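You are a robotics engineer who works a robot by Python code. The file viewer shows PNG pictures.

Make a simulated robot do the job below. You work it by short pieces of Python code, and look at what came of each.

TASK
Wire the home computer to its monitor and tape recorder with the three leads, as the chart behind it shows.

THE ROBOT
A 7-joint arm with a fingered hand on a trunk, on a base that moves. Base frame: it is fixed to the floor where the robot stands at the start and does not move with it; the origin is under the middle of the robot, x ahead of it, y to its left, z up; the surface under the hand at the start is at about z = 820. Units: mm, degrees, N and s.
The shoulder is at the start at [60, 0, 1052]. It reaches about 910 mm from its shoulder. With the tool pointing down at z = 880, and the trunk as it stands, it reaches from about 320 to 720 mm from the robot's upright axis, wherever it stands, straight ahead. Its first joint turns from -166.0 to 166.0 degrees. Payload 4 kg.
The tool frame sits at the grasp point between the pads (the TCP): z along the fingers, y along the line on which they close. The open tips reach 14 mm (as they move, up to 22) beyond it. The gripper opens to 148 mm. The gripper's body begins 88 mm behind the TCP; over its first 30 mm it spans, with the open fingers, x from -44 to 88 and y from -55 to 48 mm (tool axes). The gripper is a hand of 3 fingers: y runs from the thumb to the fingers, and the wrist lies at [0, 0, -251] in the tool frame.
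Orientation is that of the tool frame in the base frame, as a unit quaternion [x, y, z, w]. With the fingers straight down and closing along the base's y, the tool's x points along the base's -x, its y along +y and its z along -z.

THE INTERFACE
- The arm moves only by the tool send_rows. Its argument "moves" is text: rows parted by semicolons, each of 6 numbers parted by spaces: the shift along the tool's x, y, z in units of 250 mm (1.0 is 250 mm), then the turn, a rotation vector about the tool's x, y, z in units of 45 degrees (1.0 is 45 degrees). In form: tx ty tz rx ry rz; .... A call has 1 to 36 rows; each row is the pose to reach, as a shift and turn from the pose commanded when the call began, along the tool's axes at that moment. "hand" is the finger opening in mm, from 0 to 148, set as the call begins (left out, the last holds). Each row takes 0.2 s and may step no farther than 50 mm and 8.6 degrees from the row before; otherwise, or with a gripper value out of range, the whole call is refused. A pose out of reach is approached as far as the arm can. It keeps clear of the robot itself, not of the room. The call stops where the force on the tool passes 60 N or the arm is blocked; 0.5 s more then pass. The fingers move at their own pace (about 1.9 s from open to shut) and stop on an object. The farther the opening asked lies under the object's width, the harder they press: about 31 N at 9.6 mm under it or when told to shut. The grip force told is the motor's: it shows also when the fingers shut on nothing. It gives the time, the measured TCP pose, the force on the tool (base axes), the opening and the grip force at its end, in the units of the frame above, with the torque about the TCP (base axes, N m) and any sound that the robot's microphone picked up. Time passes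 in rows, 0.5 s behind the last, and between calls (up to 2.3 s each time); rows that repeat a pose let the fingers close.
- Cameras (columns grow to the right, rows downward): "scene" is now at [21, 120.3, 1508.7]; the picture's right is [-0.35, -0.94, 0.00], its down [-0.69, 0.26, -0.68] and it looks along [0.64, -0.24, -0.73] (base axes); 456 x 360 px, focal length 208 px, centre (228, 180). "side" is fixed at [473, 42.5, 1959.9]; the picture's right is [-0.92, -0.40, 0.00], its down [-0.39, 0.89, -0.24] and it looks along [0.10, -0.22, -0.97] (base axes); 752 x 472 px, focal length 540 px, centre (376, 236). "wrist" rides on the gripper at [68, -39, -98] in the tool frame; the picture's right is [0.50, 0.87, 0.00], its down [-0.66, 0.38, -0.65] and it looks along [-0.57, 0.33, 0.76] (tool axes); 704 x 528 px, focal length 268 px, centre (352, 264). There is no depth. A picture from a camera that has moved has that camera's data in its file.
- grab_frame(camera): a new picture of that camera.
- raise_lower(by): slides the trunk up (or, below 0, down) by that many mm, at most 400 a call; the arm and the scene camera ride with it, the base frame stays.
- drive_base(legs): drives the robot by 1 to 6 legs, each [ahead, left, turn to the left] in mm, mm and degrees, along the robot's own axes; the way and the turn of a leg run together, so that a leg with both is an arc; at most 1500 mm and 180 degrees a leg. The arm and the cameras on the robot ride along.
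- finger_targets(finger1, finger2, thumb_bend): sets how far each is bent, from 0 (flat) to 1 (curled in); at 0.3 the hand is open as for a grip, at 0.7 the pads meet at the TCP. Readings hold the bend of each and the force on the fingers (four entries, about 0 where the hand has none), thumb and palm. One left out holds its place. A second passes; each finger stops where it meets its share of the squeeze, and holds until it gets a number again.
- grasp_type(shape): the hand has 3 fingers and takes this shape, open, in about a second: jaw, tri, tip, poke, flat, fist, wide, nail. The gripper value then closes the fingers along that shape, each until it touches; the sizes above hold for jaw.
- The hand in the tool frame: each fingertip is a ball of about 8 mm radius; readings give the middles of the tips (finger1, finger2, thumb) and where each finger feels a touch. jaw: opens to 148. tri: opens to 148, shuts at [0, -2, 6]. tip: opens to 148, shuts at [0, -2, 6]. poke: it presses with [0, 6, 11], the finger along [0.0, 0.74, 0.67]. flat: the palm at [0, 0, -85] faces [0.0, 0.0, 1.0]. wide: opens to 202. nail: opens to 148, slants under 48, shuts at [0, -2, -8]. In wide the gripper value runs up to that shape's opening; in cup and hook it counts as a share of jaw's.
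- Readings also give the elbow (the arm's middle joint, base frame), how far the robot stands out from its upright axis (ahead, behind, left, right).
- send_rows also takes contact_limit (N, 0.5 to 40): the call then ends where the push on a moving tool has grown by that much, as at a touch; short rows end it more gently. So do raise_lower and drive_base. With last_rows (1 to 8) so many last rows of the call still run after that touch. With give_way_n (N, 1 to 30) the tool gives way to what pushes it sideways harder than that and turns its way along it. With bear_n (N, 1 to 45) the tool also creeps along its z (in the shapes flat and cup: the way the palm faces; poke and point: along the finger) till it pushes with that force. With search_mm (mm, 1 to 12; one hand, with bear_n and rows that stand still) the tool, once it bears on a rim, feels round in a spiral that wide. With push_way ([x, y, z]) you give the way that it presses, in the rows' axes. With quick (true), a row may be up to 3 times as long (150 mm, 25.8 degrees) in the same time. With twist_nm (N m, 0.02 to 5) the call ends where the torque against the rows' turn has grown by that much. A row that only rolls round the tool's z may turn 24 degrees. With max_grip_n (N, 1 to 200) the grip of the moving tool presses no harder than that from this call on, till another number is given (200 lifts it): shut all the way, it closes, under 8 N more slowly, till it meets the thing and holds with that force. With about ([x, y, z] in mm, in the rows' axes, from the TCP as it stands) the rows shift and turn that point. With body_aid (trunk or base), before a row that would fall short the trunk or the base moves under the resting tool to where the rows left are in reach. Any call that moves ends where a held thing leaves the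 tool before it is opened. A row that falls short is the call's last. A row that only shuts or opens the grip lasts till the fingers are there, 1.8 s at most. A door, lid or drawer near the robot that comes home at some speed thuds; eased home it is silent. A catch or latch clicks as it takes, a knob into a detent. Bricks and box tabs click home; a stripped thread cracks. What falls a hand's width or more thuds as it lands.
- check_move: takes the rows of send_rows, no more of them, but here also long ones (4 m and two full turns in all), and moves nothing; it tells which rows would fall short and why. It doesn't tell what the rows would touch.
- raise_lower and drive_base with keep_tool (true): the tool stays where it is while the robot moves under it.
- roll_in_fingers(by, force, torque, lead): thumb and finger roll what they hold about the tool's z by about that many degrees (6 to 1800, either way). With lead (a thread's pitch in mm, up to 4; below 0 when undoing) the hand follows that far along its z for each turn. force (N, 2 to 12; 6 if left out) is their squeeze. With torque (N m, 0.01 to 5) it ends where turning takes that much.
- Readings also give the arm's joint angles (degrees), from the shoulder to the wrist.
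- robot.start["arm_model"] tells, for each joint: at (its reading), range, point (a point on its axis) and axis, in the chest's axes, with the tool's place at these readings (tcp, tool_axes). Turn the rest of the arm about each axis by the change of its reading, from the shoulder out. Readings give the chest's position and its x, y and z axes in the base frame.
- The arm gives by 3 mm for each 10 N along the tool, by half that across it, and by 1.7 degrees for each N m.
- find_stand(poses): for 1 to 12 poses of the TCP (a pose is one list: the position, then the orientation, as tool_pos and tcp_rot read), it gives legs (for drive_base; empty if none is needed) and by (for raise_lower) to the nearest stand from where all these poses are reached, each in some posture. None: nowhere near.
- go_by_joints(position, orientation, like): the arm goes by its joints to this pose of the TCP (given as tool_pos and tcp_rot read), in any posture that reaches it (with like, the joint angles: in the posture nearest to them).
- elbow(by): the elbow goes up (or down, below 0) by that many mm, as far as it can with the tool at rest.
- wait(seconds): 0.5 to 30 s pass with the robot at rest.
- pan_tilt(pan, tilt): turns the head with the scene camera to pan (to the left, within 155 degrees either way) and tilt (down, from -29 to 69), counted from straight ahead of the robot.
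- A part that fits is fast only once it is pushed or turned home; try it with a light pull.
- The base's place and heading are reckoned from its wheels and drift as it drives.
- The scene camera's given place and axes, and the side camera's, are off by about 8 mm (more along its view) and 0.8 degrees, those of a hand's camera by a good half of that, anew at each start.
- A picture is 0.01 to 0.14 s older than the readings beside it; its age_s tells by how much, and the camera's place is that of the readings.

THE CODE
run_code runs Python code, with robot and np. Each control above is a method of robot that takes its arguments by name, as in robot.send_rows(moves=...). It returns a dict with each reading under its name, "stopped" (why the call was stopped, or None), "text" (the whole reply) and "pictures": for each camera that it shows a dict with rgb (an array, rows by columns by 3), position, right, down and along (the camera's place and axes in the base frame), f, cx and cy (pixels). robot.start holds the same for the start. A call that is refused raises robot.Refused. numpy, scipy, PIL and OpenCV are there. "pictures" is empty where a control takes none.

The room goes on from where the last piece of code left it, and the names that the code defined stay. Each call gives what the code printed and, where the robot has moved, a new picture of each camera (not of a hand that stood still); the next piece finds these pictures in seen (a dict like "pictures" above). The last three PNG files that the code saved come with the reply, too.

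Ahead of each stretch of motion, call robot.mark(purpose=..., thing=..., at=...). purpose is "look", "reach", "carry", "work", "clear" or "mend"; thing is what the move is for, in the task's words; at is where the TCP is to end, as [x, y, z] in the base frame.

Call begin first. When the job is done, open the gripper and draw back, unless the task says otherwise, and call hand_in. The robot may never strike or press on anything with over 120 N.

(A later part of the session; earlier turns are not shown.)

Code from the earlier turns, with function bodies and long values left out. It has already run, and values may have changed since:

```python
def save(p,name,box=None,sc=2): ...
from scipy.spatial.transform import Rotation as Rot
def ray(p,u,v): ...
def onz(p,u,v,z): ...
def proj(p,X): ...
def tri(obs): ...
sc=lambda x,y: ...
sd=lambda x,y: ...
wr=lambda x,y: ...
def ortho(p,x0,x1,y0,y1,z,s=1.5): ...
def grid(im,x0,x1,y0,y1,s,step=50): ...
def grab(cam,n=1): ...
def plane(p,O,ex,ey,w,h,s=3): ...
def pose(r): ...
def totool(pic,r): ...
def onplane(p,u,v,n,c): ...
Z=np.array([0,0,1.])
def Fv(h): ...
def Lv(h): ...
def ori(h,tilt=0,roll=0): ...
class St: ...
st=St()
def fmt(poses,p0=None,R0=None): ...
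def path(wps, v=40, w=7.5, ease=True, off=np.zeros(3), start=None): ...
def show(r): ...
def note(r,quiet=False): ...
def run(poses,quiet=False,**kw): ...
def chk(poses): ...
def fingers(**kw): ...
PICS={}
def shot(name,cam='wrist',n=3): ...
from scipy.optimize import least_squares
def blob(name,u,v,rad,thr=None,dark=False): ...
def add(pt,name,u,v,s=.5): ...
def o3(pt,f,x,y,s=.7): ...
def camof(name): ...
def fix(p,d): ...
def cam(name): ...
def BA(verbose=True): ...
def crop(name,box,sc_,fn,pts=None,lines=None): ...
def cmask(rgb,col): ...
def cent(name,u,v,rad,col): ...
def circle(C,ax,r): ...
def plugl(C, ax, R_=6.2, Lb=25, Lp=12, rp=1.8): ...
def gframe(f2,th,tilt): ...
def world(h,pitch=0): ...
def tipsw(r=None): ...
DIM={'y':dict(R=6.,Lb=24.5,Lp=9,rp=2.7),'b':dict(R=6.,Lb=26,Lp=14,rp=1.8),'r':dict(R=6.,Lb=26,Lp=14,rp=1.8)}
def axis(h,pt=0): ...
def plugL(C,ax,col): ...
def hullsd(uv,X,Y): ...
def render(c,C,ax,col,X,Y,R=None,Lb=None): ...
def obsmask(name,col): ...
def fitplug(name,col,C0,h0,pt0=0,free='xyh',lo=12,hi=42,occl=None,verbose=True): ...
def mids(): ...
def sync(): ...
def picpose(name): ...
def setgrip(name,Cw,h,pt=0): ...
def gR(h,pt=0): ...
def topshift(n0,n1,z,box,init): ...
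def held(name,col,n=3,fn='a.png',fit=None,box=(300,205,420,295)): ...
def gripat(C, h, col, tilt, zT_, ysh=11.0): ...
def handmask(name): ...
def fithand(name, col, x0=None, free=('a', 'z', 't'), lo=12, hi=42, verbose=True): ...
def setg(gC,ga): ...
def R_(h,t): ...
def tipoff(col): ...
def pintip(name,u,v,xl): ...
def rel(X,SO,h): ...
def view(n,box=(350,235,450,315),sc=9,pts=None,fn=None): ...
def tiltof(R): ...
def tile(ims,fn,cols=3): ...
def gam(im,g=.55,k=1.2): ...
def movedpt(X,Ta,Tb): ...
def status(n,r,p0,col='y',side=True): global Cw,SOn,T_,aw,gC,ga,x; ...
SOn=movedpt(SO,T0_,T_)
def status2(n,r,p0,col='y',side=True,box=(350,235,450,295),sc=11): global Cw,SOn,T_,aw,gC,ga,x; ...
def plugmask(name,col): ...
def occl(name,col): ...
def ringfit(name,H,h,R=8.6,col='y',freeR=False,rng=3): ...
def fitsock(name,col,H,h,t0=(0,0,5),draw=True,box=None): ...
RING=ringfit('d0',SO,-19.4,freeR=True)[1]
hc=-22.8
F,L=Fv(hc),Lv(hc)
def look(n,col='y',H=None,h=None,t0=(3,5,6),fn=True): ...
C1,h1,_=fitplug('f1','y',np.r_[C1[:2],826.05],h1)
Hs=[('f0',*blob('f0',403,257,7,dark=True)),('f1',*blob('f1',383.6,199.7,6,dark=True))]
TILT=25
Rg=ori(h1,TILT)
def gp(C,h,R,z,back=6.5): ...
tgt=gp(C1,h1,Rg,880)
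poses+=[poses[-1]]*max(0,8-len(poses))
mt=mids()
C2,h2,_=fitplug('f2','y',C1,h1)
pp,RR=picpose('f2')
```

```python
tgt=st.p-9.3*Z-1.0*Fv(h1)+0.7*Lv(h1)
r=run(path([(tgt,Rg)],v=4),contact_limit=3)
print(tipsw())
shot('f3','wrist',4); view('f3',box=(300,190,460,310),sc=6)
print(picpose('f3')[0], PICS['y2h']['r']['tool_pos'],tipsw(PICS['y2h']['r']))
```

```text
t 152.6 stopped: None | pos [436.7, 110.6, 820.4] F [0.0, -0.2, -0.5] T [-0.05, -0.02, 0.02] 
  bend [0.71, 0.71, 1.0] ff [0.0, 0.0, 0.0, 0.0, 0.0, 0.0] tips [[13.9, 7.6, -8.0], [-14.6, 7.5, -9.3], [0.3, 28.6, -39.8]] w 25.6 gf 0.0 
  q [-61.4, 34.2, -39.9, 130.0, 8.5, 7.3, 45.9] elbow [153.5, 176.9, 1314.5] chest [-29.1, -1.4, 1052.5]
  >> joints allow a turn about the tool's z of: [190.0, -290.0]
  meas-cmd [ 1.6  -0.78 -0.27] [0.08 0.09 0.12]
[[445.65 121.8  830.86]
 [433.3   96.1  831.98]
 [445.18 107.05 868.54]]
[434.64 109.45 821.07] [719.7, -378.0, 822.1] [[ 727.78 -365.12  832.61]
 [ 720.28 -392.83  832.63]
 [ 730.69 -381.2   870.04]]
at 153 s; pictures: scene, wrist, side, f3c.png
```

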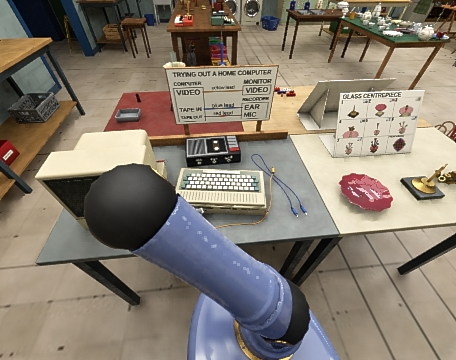

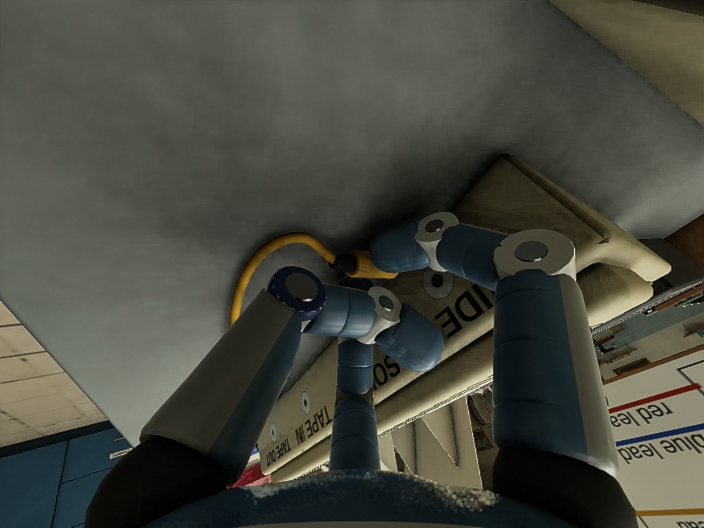

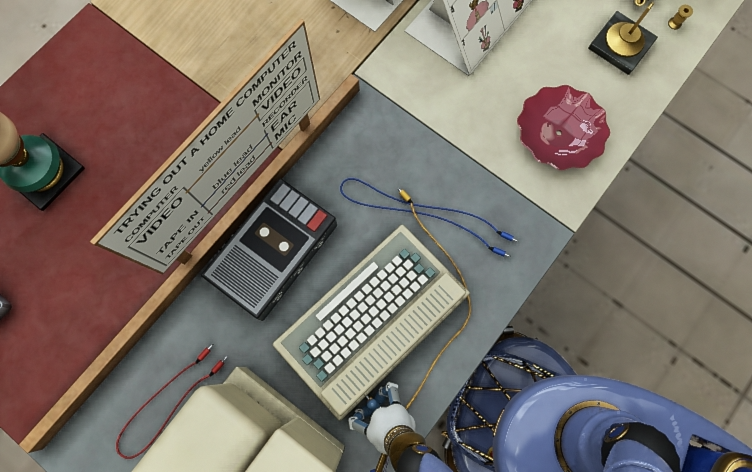

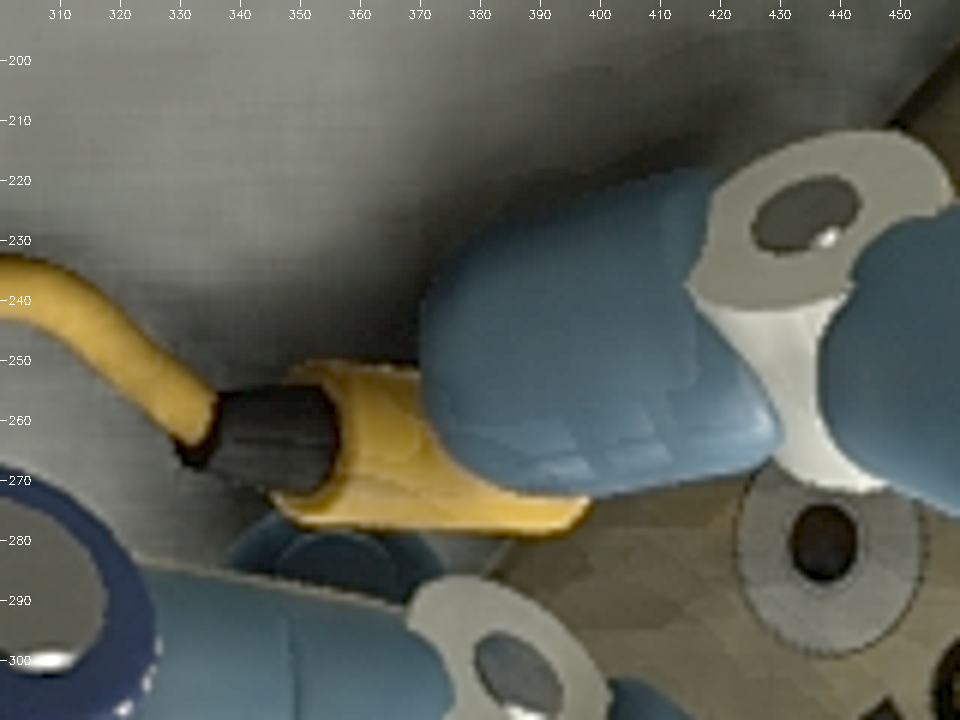

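```python
r=run([(st.p+1.0*Z,Rg)],quiet=True)
r=fingers(finger1=1.0,finger2=1.0)
shot('f4','wrist',4); view('f4',box=(300,200,460,320),sc=6)
x,gC,ga,Cw,aw=fithand('f4','y',dict(x=0,a=9,z=-1,t=18,w=0),free=('a','z','t','w')); print(Cw,aw)
```

```text
t 154.3 stopped: None | pos [435.3, 110.5, 821.7] F [0.3, 1.1, 0.4] T [0.01, 0.01, 0.02] 
  bend [0.74, 0.73, 1.0] ff [12.6, 12.4, 0.0, 0.1, 0.0, 0.0] tips [[10.8, 0.5, -9.1], [-11.3, 2.2, -9.5], [-0.9, 27.9, -37.9]] w 26.5 gf 12.2 
  q [-61.6, 34.1, -40.0, 130.0, 8.6, 7.5, 45.9] elbow [151.6, 174.0, 1316.4] chest [-29.2, -1.4, 1052.5]
  >> mean force: [0.07, 0.01, 0.39]
  >> touch: [[4.8, 0.7, -3.7], [-4.9, 2.6, -4.5], -]
f4 {'x': 0.0, 'a': 5.76, 'z': -3.37, 't': 17.48, 'w': 3.27} rms 0.196
[437.7  109.6  827.37] [ 0.92 -0.36  0.13]
at 155 s; pictures: scene, wrist, side, f4c.png
```

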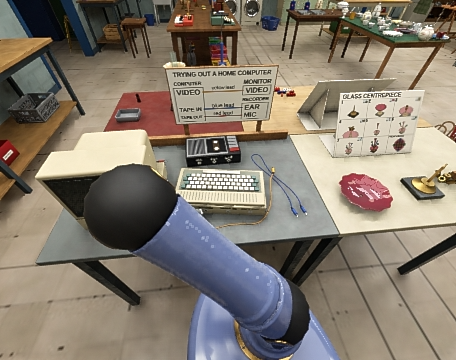

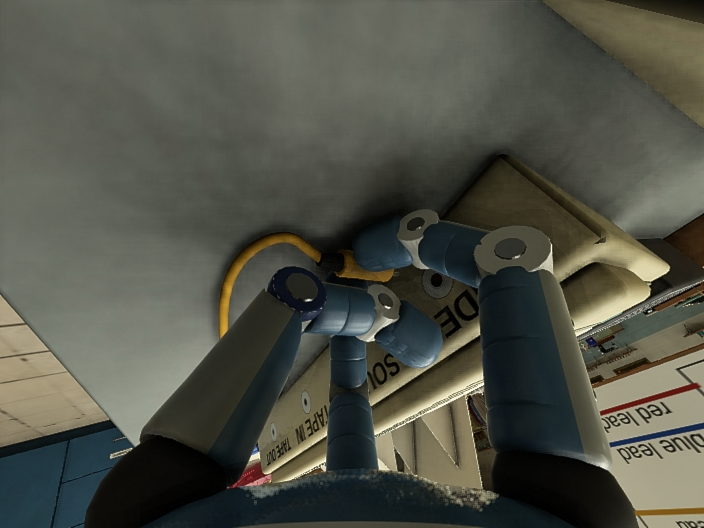

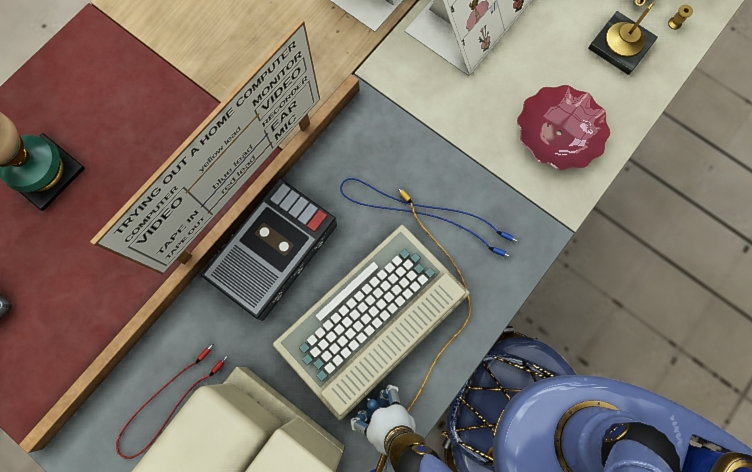

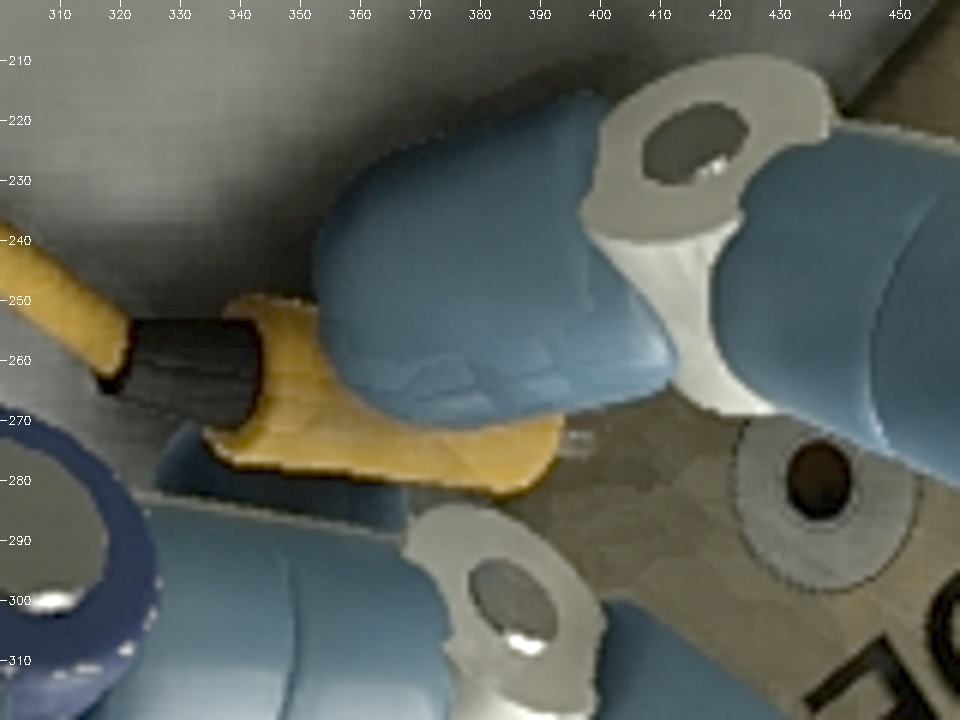

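```python
def fithand2(name,col,x0,free=('a','z','t','w'),Lb=None,verbose=True):
    pp,RR=picpose(name); c0=cam(name); c=dict(c0); c['position']=RR.T@(c0['position']-pp)
    for k in ['right','down','along']: c[k]=RR.T@c0[k]
    x=dict(x=0.,a=6.,z=-3.,t=15.,w=0.,L=Lb or DIM[col]['Lb'],R=DIM[col]['R']); x.update(x0 or {})
    def get(x):
        t,w=np.radians([x['t'],x['w']]); return np.array([x['x'],x['a'],x['z']]),np.array([np.sin(w),np.cos(w)*np.cos(t),np.cos(w)*np.sin(t)])
    M,v=plugmask(name,col); bad=occl(name,col); Yg,Xg=np.mgrid[:M.shape[0],:M.shape[1]]+.5
    for margin in (7,4,3):
        Cc,ax=get(x); u=proj(c,Cc); k=(abs(Xg-u[0])<60)&(abs(Yg-u[1])<60); X,Y=Xg[k],Yg[k]
        _,b=render(c,Cc,ax,col,X,Y); kk=(b<margin)&~bad[k]; X,Y,m=X[kk],Y[kk],M[k][kk]
        def f(t):
            xx=dict(x); xx.update(zip(free,t)); return render(c,*get(xx),col,X,Y,xx['R'],xx['L'])[0]-m
        t0=np.array([x[k] for k in free],float); s=least_squares(lambda d:f(t0+d),np.zeros(len(free)),jac=lambda d:np.stack([(f(t0+d+.05*e)-f(t0+d-.05*e))/.1 for e in np.eye(len(free))],1),loss='soft_l1',f_scale=.4); x.update(zip(free,t0+s.x))
    if verbose: print(name,{k:round(float(a),2) for k,a in x.items()},'rms',round(float(np.sqrt(np.mean(s.fun**2))),3))
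    Cc,ax=get(x); return x,Cc,ax,pp+RR@Cc,RR@ax
for n in ['f3','y2h','y2e','y2d']:
    tl=tiltof(picpose(n)[1]); print(n,tl)
    _,_,_,Cw,aw=fithand2(n,'y',dict(x=0,a=12,z=0,t=tl[0])); print('   ',Cw)
    _,_,_,Cw,aw=fithand2(n,'y',dict(x=0,a=12,z=0,t=tl[0]),free=('x','a','z','w')); print('   ',Cw)
    _,_,_,Cw,aw=fithand2(n,'y',dict(x=0,a=12,z=0,t=tl[0]),free=('a','z','w','L','R')); print('   ',Cw)
for n in ['f4','y2i','d1']:
    for xl in (0,1,2): fithand2(n,'y',dict(x=xl,a=6,z=-3,t=15))
```

```text
f3 (np.float64(25.001377411858073), np.float64(-24.489298657139184), np.float64(-0.02568282203994533))
f3 {'x': 0.0, 'a': 10.66, 'z': 0.56, 't': 26.1, 'w': -0.66, 'L': 26.5, 'R': 6.05} rms 0.177
    [443.65 105.35 825.07]
f3 {'x': -1.1, 'a': 11.6, 'z': 2.07, 't': 25.0, 'w': 0.35, 'L': 26.5, 'R': 6.05} rms 0.178
    [444.55 103.73 824.1 ]
f3 {'x': 0.0, 'a': 10.64, 'z': 0.55, 't': 25.0, 'w': 0.74, 'L': 25.59, 'R': 6.06} rms 0.173
    [443.64 105.35 825.07]
y2h (np.float64(22.408525668851883), np.float64(-15.107615803953227), np.float64(-0.31993122905877325))
y2h {'x': 0.0, 'a': 11.31, 'z': 1.37, 't': 22.05, 'w': 1.45, 'L': 26.5, 'R': 6.05} rms 0.163
    [ 730.05 -379.97  825.46]
y2h {'x': -0.3, 'a': 11.42, 'z': 1.71, 't': 22.41, 'w': 0.98, 'L': 26.5, 'R': 6.05} rms 0.163
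    [ 730.18 -380.33  825.2 ]
y2h {'x': 0.0, 'a': 11.21, 'z': 1.25, 't': 22.41, 'w': 0.78, 'L': 26.53, 'R': 5.99} rms 0.162
    [ 729.91 -379.94  825.54]
y2e (np.float64(21.9117074216296), np.float64(-15.421818816608756), np.float64(0.07067388079193068))
y2e {'x': 0.0, 'a': 10.91, 'z': 1.35, 't': 22.16, 'w': 1.63, 'L': 26.5, 'R': 6.05} rms 0.118
    [ 730.46 -379.    826.04]
y2e {'x': -0.76, 'a': 11.46, 'z': 2.38, 't': 21.91, 'w': 1.72, 'L': 26.5, 'R': 6.05} rms 0.115
    [ 731.13 -379.96  825.29]
y2e {'x': 0.0, 'a': 10.91, 'z': 1.27, 't': 21.91, 'w': 1.53, 'L': 26.31, 'R': 5.95} rms 0.113
    [ 730.43 -378.99  826.11]
y2d (np.float64(22.061596142942403), np.float64(-15.473495773135953), np.float64(0.06495180937997448))
y2d {'x': 0.0, 'a': 11.57, 'z': -0.86, 't': 22.01, 'w': 1.24, 'L': 26.5, 'R': 6.05} rms 0.145
    [ 728.85 -379.16  824.76]
y2d {'x': -0.86, 'a': 12.25, 'z': 0.27, 't': 22.06, 'w': 1.4, 'L': 26.5, 'R': 6.05} rms 0.143
    [ 729.64 -380.27  823.96]
y2d {'x': 0.0, 'a': 11.62, 'z': -0.99, 't': 22.06, 'w': 1.02, 'L': 26.46, 'R': 5.91} rms 0.14
    [ 728.85 -379.16  824.9 ]
f4 {'x': 0.0, 'a': 5.57, 'z': -3.16, 't': 18.67, 'w': 2.42, 'L': 26.5, 'R': 6.05} rms 0.145
f4 {'x': 1.0, 'a': 4.83, 'z': -4.46, 't': 19.52, 'w': 1.86, 'L': 26.5, 'R': 6.05} rms 0.151
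f4 {'x': 2.0, 'a': 4.08, 'z': -5.77, 't': 20.41, 'w': 1.27, 'L': 26.5, 'R': 6.05} rms 0.162
y2i {'x': 0.0, 'a': 6.4, 'z': -2.68, 't': 15.57, 'w': 1.17, 'L': 26.5, 'R': 6.05} rms 0.153
y2i {'x': 1.0, 'a': 5.75, 'z': -3.93, 't': 16.15, 'w': 1.0, 'L': 26.5, 'R': 6.05} rms 0.159
y2i {'x': 2.0, 'a': 4.96, 'z': -5.24, 't': 17.05, 'w': 0.21, 'L': 26.5, 'R': 6.05} rms 0.168
d1 {'x': 0.0, 'a': 7.04, 'z': -2.84, 't': 5.22, 'w': -1.65, 'L': 26.5, 'R': 6.05} rms 0.136
d1 {'x': 1.0, 'a': 6.25, 'z': -4.13, 't': 6.53, 'w': -2.46, 'L': 26.5, 'R': 6.05} rms 0.147
d1 {'x': 2.0, 'a': 5.47, 'z': -5.41, 't': 7.74, 'w': -3.27, 'L': 26.5, 'R': 6.05} rms 0.159
at 155 s; pictures: none, as the robot has not moved
```

```python
def ringfit2(name,H,h,col='y',R=None,rng=3): return ringfit(name,H,h,R or RING,col,rng=rng)
SOn=np.array([470.0,106.9,842.3])
def aim(name,col,H,h,d,tilt,xh,lat=0,up=0,wcorr=1.0):
    # hand pose that puts the pin's tip d before the hole, with no yaw
    xh,gC,ga,Cw,aw=fithand2(name,col,xh); pp,RR=picpose(name)
    tip=gC+ga*(DIM[col]['Lb']/2+DIM[col]['Lp'])
    print(' tip rel hole',rel(pp+RR@tip,H,h),'yaw %.1f pitch %.1f'%(np.degrees(np.arctan2(aw[1],aw[0]))-h,np.degrees(np.arcsin(aw[2]))))
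    R=ori(h-(xh['w']-wcorr),tilt); p=H-d*Fv(h)+lat*Lv(h)+up*Z-R@tip
    return xh,st.p+(p-pp),R@RR.T@st.R,tip
for n in ('f3','f4'): print(ringfit2(n,SOn,hc))
x,tgt,Rn,tip=aim('f4','y',SOn,hc,5,24,dict(x=0,a=6,z=-3,t=18),up=-1.5)
robot.mark(purpose='carry',thing='yellow plug to the computer VIDEO socket',at=[float(t) for t in tgt])
r=run(path([(st.p+6*Z,st.R),(tgt,Rn)],v=7))
shot('g0','wrist',4); Hn,_,q=ringfit2('g0',SOn,hc); print(rel(Hn,SOn,hc),q)
x,tgt,Rn,tip=aim('g0','y',Hn,hc,0,24,x)
pp,RR=picpose('g0'); view('g0',pts=[Hn,pp+RR@tip])
```

```text
(array([469.65, 106.52, 842.5 ]), np.float64(8.891830283645616), np.float64(12.367634216722589))
(array([470.1 , 106.93, 842.39]), np.float64(8.891830283645616), np.float64(13.621380710175565))
f4 {'x': 0.0, 'a': 5.57, 'z': -3.16, 't': 18.67, 'w': 2.42, 'L': 26.5, 'R': 6.05} rms 0.145
 tip rel hole [ -8.79  -9.75 -12.77] yaw 0.7 pitch 6.3
t 155.8 stopped: None | pos [441.8, 118.3, 833.3] F [1.0, 0.1, -0.8] T [0.05, 0.02, -0.01] 
  bend [0.74, 0.73, 1.0] ff [12.1, 12.2, 0.0, 0.0, 0.0, 0.1] tips [[10.8, 0.5, -9.1], [-11.3, 2.2, -9.5], [0.0, 28.1, -38.0]] w 27.0 gf 11.7 
  q [-61.8, 32.9, -40.5, 127.7, 8.0, 11.1, 45.3] elbow [150.3, 170.5, 1319.7] chest [-29.1, -1.4, 1052.5]
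  >> touch: [[4.1, 2.1, -4.2], [-5.6, 1.8, -3.7], -]
  >> joints allow a turn about the tool's z of: [180.0, -290.0]
  meas-cmd [-0.41 -0.52 -0.07] [-0.19  0.05  0.06]
[-0.06  0.45 -0.6 ] 12.226410762268328
g0 {'x': 0.0, 'a': 5.63, 'z': -3.07, 't': 16.06, 'w': 3.61, 'L': 26.5, 'R': 6.05} rms 0.14
 tip rel hole [-3.71 -0.52 -0.78] yaw 2.3 pitch 8.0
at 156 s; pictures: scene, wrist, side, g0c.png
```

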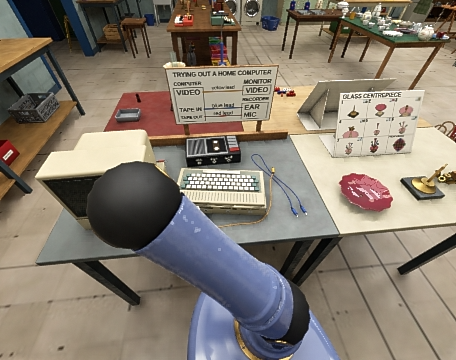

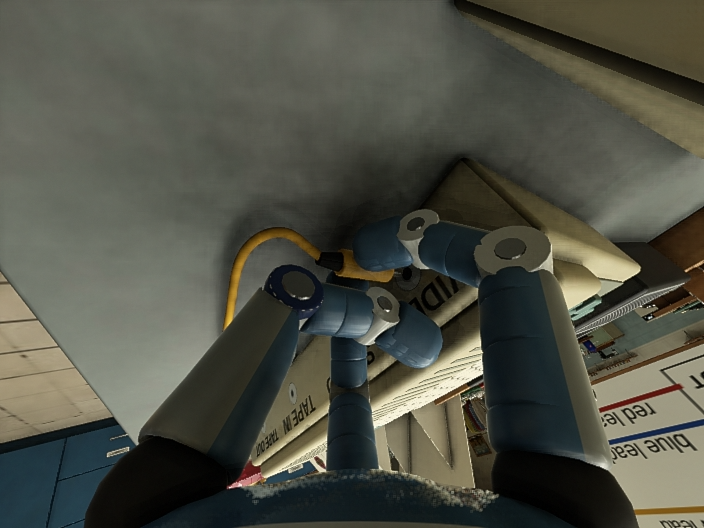

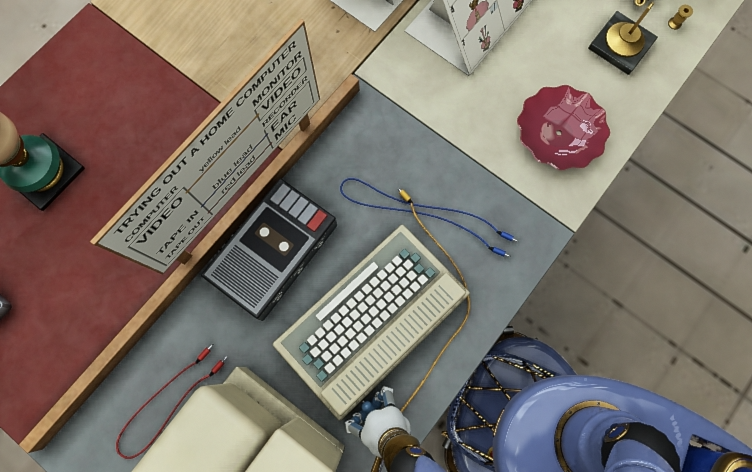

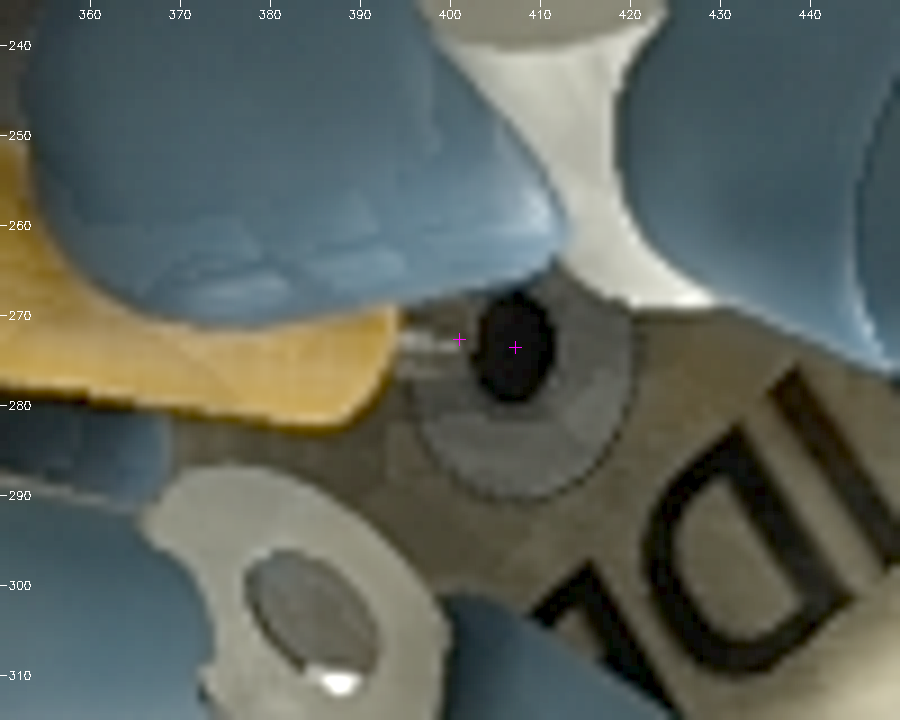

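```python
p0=pose(st.r)[0]
A=st.p+3.9*F+0.5*L+0.5*Z; Rb=Rot.from_rotvec(Z*np.radians(-1.5)).as_matrix()@st.R
robot.mark(purpose='work',thing='yellow plug into the computer VIDEO socket',at=[float(t) for t in A+9*F+3*Z])
poses=path([(A,st.R),(A+2.5*F+0.4*Z,st.R),(A+6.0*F+3.0*Z+0.8*L,Rb)],v=1.6,ease=False); poses+=[poses[-1]]*2
r=run(poses,contact_limit=5.5)
def forces(r,h=None):
    h=hc if h is None else h; print(' F',rel(np.array(r['force']),np.zeros(3),h),'mean',rel(np.array(r.get('mean force',[0,0,0])),np.zeros(3),h))
forces(r); print(rel(pose(r)[0],p0,hc))
o=look('g1')
```

```text
t 158.0 stopped: None | pos [450.3, 116.3, 837.1] F [-4.4, 2.5, -1.5] T [0.01, 0.02, -0.01] 
  bend [0.74, 0.74, 1.0] ff [13.1, 13.2, 0.0, 0.0, 0.1, 0.0] tips [[11.9, -1.0, -9.1], [-11.0, 0.7, -9.1], [0.0, 28.1, -38.0]] w 27.8 gf 13.1 
  q [-61.0, 33.5, -40.9, 125.7, 8.4, 13.2, 45.8] elbow [154.3, 171.1, 1317.5] chest [-29.4, -1.2, 1052.5]
  >> mean force: [-4.32, 1.54, -1.72]
  >> touch: [[4.3, -1.6, -5.0], [-5.8, 1.6, -5.4], -]
  >> joints allow a turn about the tool's z of: [180.0, -290.0]
  meas-cmd [-1.54  0.12  0.23] [-0.17  0.12 -0.07]
 F [-5.02  0.6  -1.5 ] mean [-4.58 -0.25 -1.72]
[8.61 1.45 3.8 ]
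g1 yaw 2.2 pitch 3.7 gap 6.4 ecc -0.1 0.3 rms 0.153
 ring q 8.1 ring shift [ 0.28  1.06 -0.76] | centre in tool [-0.42  3.59 -3.2 ] axis [0.09 0.93 0.34] hole in tool [ 1.43 21.81  3.84] tips [ 0.45 -0.15 -9.1 ]
at 158 s; pictures: scene, wrist, side, g1f.png
```

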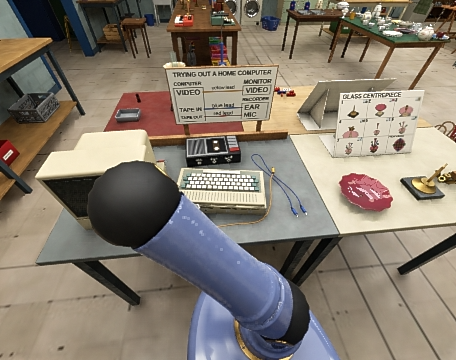

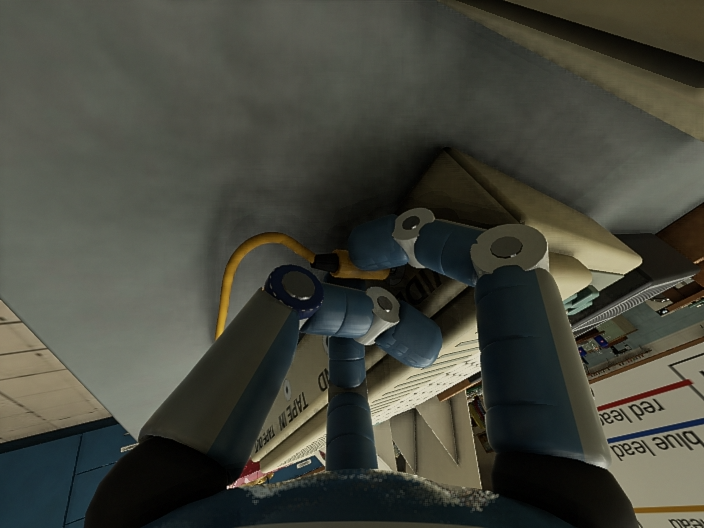

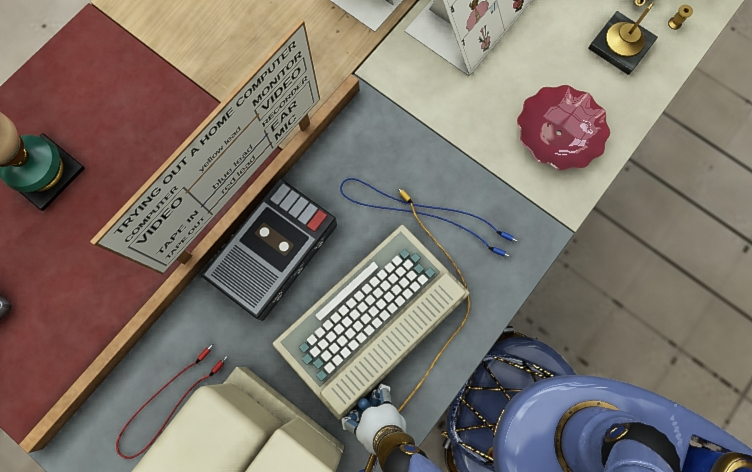

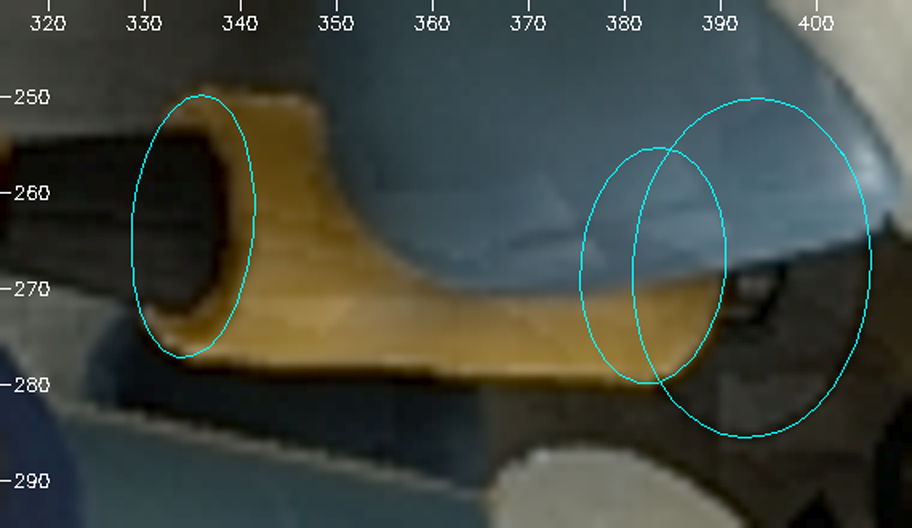

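```python
def twist(gC,h,amp=14,cycles=2,per=12,dl=0,dz=0):
    P=st.p+st.R@gC; out=[]; n=int(round(cycles*per))
    for i in range(1,n+1):
        Rr=Rot.from_rotvec(Fv(h)*np.radians(amp*np.sin(2*np.pi*i/per))).as_matrix()@st.R
        a=min(1,i/6); out.append((P+a*(dl*Lv(h)+dz*Z)-Rr@gC,Rr))
    return out+[out[-1]]*2
p0=pose(st.r)[0]
poses=twist(o['gC'],hc,dl=0.4,dz=0.5); chk(poses)
r=run(poses,bear_n=4.2,push_way=[float(t) for t in st.R.T@F])
forces(r); print(rel(pose(r)[0],p0,hc))
shot('g2s','side',4); T1_,a_=topshift('0side','e5s',880,(470,620,-120,80),(-15,3,-5)); SOb=SOn.copy(); T_,a_=topshift('0side','g2s',880,(470,620,-120,80),(-15,3,-5)); SOn=movedpt(SOb,T1_,T_)
o=look('g2')
```

```text
every row is in reach
fingertips at the last pose, as now bent (base frame): [[453.0, 128.0, 846.0], [445.0, 107.0, 846.0], [461.0, 112.0, 885.0]]
t 163.4 stopped: None | pos [452.2, 115.7, 837.9] F [-2.4, 0.0, -1.9] T [-0.03, 0.02, 0.01] 
  bend [0.74, 0.74, 1.0] ff [12.8, 12.9, 0.1, 0.0, 0.0, 0.0] tips [[9.9, -0.5, -9.4], [-11.0, 0.7, -9.1], [0.1, 28.0, -38.0]] w 27.5 gf 12.8 
  q [-61.5, 33.9, -42.0, 125.6, 13.4, 13.1, 40.6] elbow [151.0, 173.5, 1317.1] chest [-29.3, -1.3, 1052.5]
  >> mean force: [-3.58, 1.29, -1.43]
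  >> touch: [[4.9, -0.6, -4.4], [-5.6, 0.5, -4.5], -]
  >> joints allow a turn about the tool's z of: [180.0, -290.0]
  meas-cmd [0. 0. 0.] [0. 0. 0.]
 F [-2.21 -0.93 -1.9 ] mean [-3.8  -0.2  -1.43]
[1.98 0.18 0.8 ]
shift [-15.12   2.84  -4.95] err 0.015
shift [-14.61   2.68  -5.15] err 0.019
g2 yaw 1.6 pitch 4.7 gap 4.6 ecc -0.0 0.2 rms 0.159
 ring q 8.9 ring shift [ 0.12  0.55 -0.43] | centre in tool [-1.36  3.3  -2.02] axis [0.08 0.94 0.33] hole in tool [ 0.   19.97  4.06] tips [-0.55  0.1  -9.25]
at 163 s; pictures: scene, wrist, side, g2f.png
```

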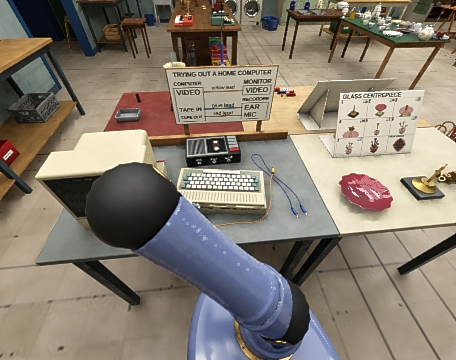

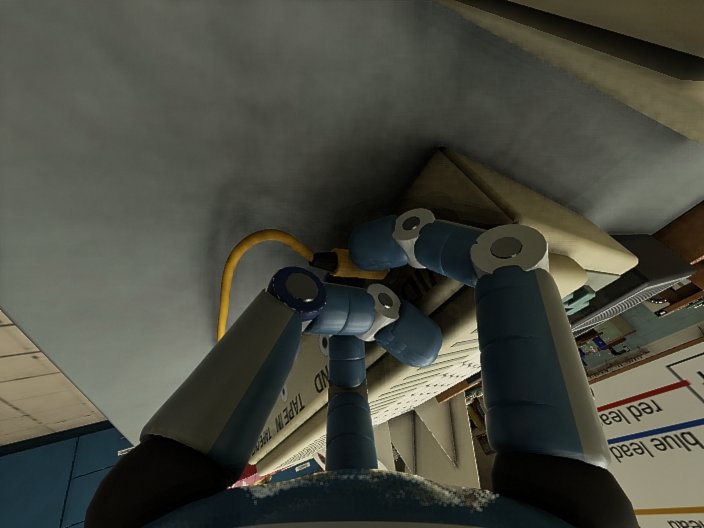

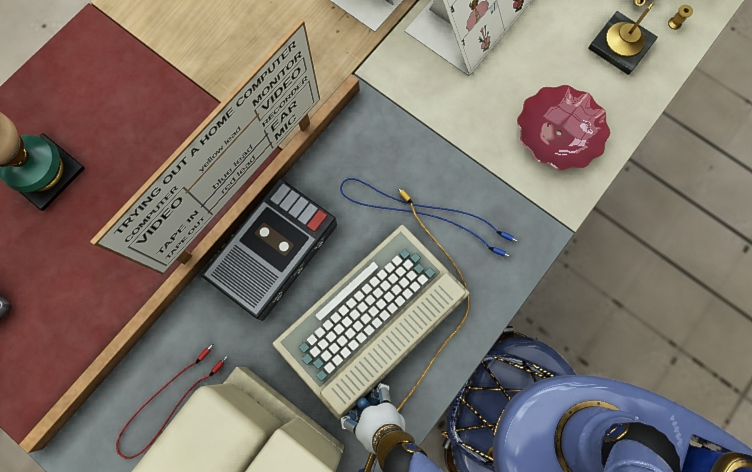

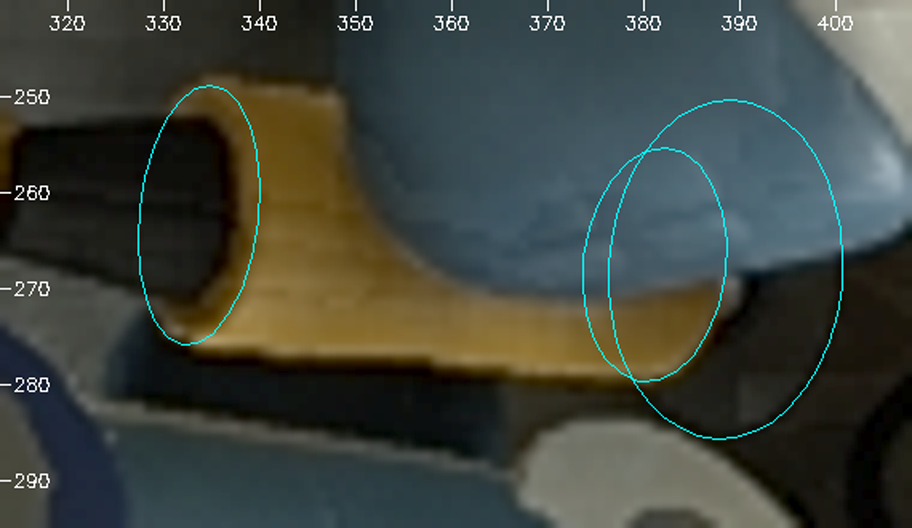

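```python
def trackC(n):
    global T_,SOn,hc,F,L
    shot(n,'side',4); T_,a_=topshift('0side',n,880,(470,620,-120,80),(-15,3,-5)); SOn=movedpt(SOb,T1_,T_); hc=-22.8+a_+4.95; F,L=Fv(hc),Lv(hc)
p0=pose(st.r)[0]
poses=twist(o['gC'],hc,amp=16,cycles=2.5,dl=0.0,dz=0.3)
r=run(poses,bear_n=4.6,push_way=[float(t) for t in st.R.T@F])
forces(r); print(rel(pose(r)[0],p0,hc))
trackC('g3s'); o=look('g3')
```

```text
t 170.1 stopped: None | pos [457.0, 113.8, 836.5] F [-4.8, 1.9, -0.8] T [0.01, 0.0, -0.01] 
  bend [0.74, 0.74, 1.0] ff [13.6, 12.5, 0.0, 0.1, 0.1, 0.0] tips [[10.4, -1.1, -9.0], [-11.3, 0.8, -9.6], [-0.4, 27.8, -38.2]] w 27.8 gf 13.4 
  q [-64.2, 35.8, -45.8, 125.1, 23.9, 14.0, 30.8] elbow [149.4, 182.3, 1310.2] chest [-29.5, -1.1, 1052.5]
  >> mean force: [-3.78, 1.25, -0.56]
  >> touch: [[4.2, -1.1, -5.1], [-5.3, 0.2, -5.8], -]
  >> joints allow a turn about the tool's z of: [180.0, -280.0]
  meas-cmd [0. 0. 0.] [0. 0. 0.]
 F [-5.16 -0.11 -0.8 ] mean [-3.97 -0.31 -0.56]
[ 5.16  0.11 -1.4 ]
shift [-13.72   2.44  -5.49] err 0.021
g3 yaw 2.8 pitch 4.9 gap 4.5 ecc 0.0 0.1 rms 0.172
 ring q 6.8 ring shift [-0.15  0.72 -0.96] | centre in tool [-1.33  1.51 -1.71] axis [0.09 0.94 0.33] hole in tool [ 0.19 18.2   4.2 ] tips [-0.45 -0.15 -9.3 ]
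at 170 s; pictures: scene, wrist, side, g3f.png
```

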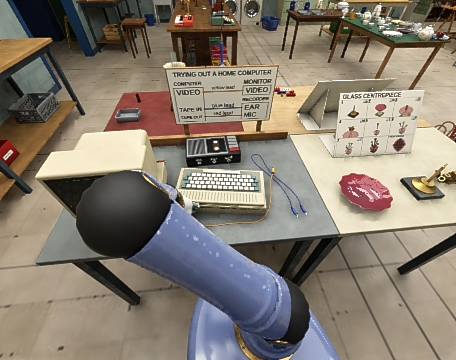

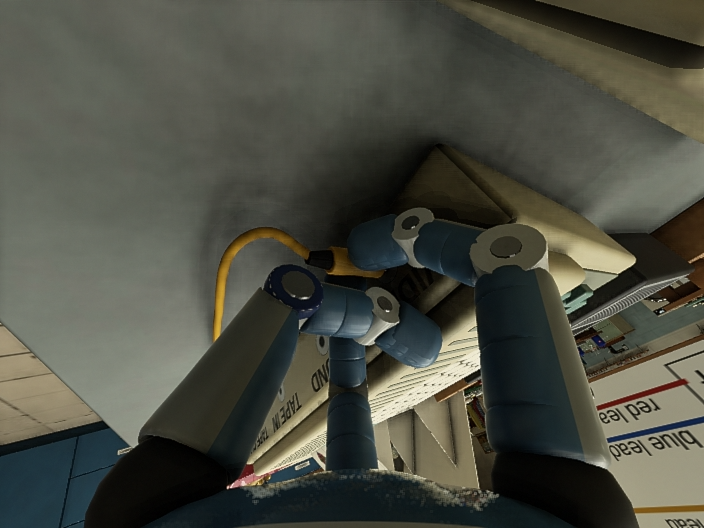

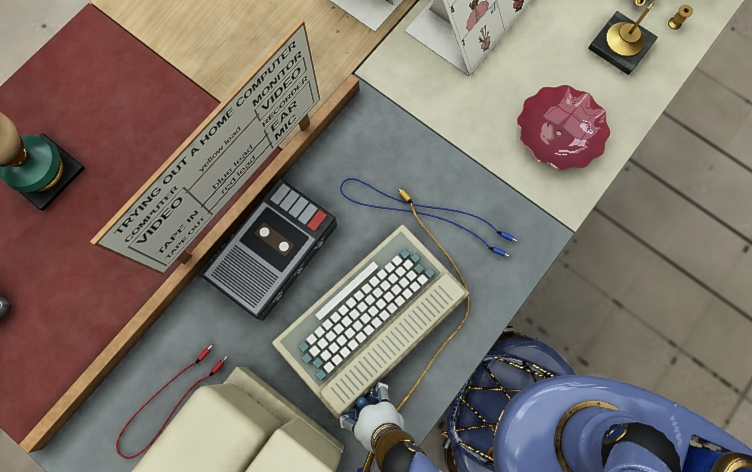

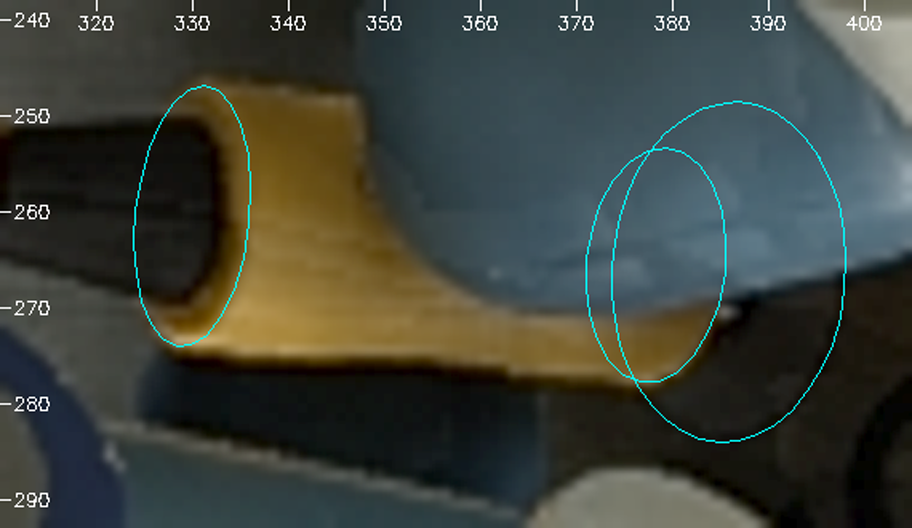

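```python
p0=pose(st.r)[0]
robot.mark(purpose='work',thing='light pull on the yellow plug in the computer VIDEO socket',at=[float(t) for t in p0-9*F])
poses=path([(st.p-9.5*F-0.3*L,st.R)],v=1.6,ease=False); poses+=[poses[-1]]*2
r=run(poses)
forces(r); print(rel(pose(r)[0],p0,hc))
trackC('g4s'); o=look('g4')
```

```text
t 171.7 stopped: None | pos [450.1, 115.3, 838.0] F [2.7, -2.2, -0.9] T [-0.01, 0.05, 0.0] 
  bend [0.73, 0.73, 1.0] ff [13.1, 12.1, 0.0, 0.0, 0.0, 0.0] tips [[11.8, 1.8, -7.7], [-10.7, 3.8, -7.8], [-0.4, 27.8, -38.2]] w 26.8 gf 12.6 
  q [-65.8, 35.5, -46.5, 126.1, 23.9, 13.7, 31.5] elbow [141.8, 186.2, 1311.1] chest [-28.9, -0.3, 1051.2]
  >> mean force: [4.59, -1.55, -1.32]
  >> touch: [[4.5, 2.1, -2.9], [-4.7, 4.1, -4.3], -]
  >> joints allow a turn about the tool's z of: [180.0, -280.0]
  meas-cmd [ 1.94 -1.99  1.5 ] [-0.19 -0.12 -0.03]
 F [ 3.35 -0.95 -0.9 ] mean [ 4.83  0.4  -1.32]
[-6.93 -1.36  1.5 ]
shift [-13.74   2.45  -5.47] err 0.018
g4 yaw 3.5 pitch 5.5 gap 5.6 ecc -0.1 0.2 rms 0.177
 ring q 8.4 ring shift [ 0.15  0.3  -0.09] | centre in tool [-0.5   5.41 -0.3 ] axis [0.1  0.94 0.32] hole in tool [ 1.48 23.11  5.9 ] tips [ 0.55  2.8  -7.75]
at 172 s; pictures: scene, wrist, side, g4f.png
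```

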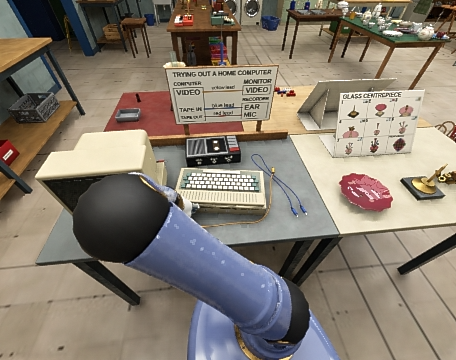

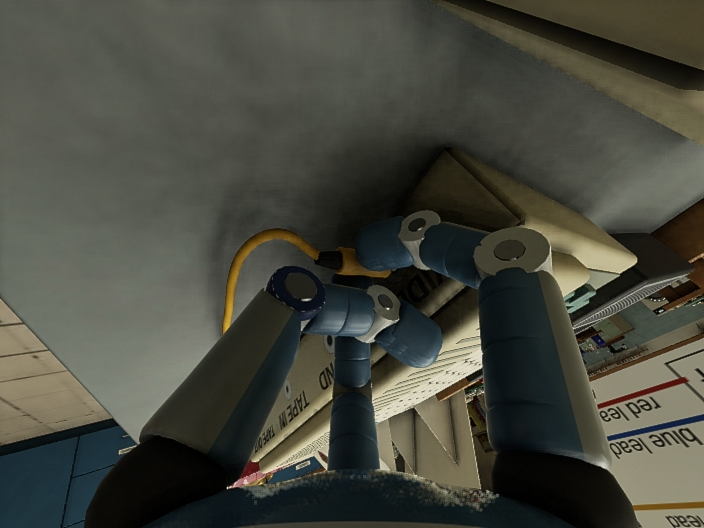

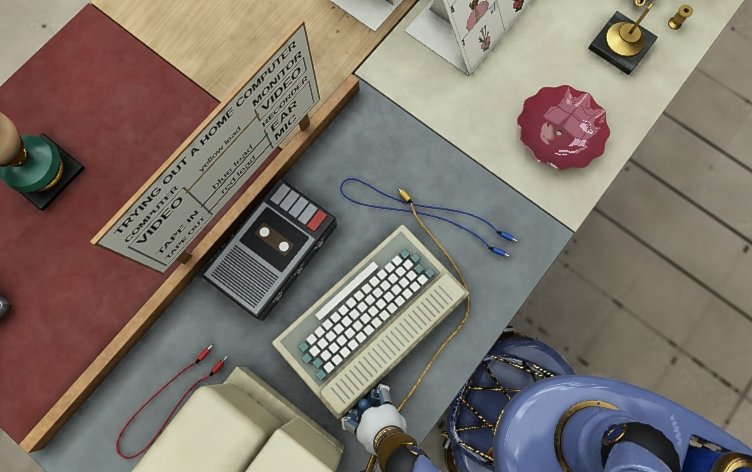

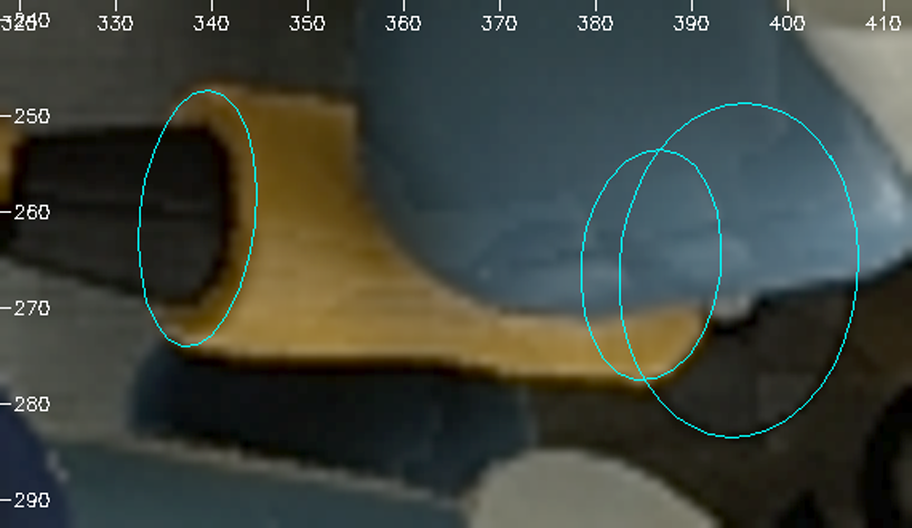

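```python
p0=pose(st.r)[0]
robot.mark(purpose='work',thing='yellow plug into the computer VIDEO socket',at=[float(t) for t in p0+9*F])
r=run(path([(st.p+8.5*F+0.5*L-0.4*Z,st.R)],v=3,ease=False),quiet=True); forces(r)
poses=twist(o['gC']-np.array([0,3,1.]),hc,amp=13,cycles=1)
r=run(poses,bear_n=4.8,push_way=[float(t) for t in st.R.T@F])
forces(r); print(rel(pose(r)[0],p0,hc))
trackC('g5s'); o=look('g5')
```

```text
F [-4.69 -0.5  -1.7 ] mean [0. 0. 0.]
t 175.7 stopped: None | pos [455.5, 114.6, 836.6] F [-4.6, 2.1, -0.6] T [-0.02, 0.0, -0.01] 
  bend [0.74, 0.74, 1.0] ff [13.6, 13.1, 0.1, 0.0, 0.0, 0.0] tips [[10.3, -1.8, -7.7], [-10.8, 0.6, -9.5], [-0.4, 27.8, -38.2]] w 27.7 gf 13.1 
  q [-64.7, 36.4, -46.6, 124.7, 25.8, 14.9, 29.2] elbow [144.5, 186.3, 1308.0] chest [-31.5, 0.7, 1052.6]
  >> mean force: [-3.59, 1.68, -1.15]
  >> touch: [[5.3, -0.2, -4.8], [-5.2, 0.5, -4.2], -]
  >> joints allow a turn about the tool's z of: [180.0, -280.0]
  meas-cmd [0. 0. 0.] [0. 0. 0.]
 F [-5.06  0.11 -0.6 ] mean [-3.96  0.12 -1.15]
[ 5.24  1.49 -1.4 ]
shift [-13.29   2.28  -5.6 ] err 0.02
g5 yaw 3.6 pitch 7.6 gap 5.6 ecc 0.0 0.0 rms 0.171
 ring q 6.6 ring shift [-0.4   0.65 -1.23] | centre in tool [-1.36  1.05 -1.67] axis [0.1  0.96 0.28] hole in tool [ 0.47 19.06  3.61] tips [-0.25 -0.6  -8.6 ]
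at 176 s; pictures: scene, wrist, side, g5f.png
```

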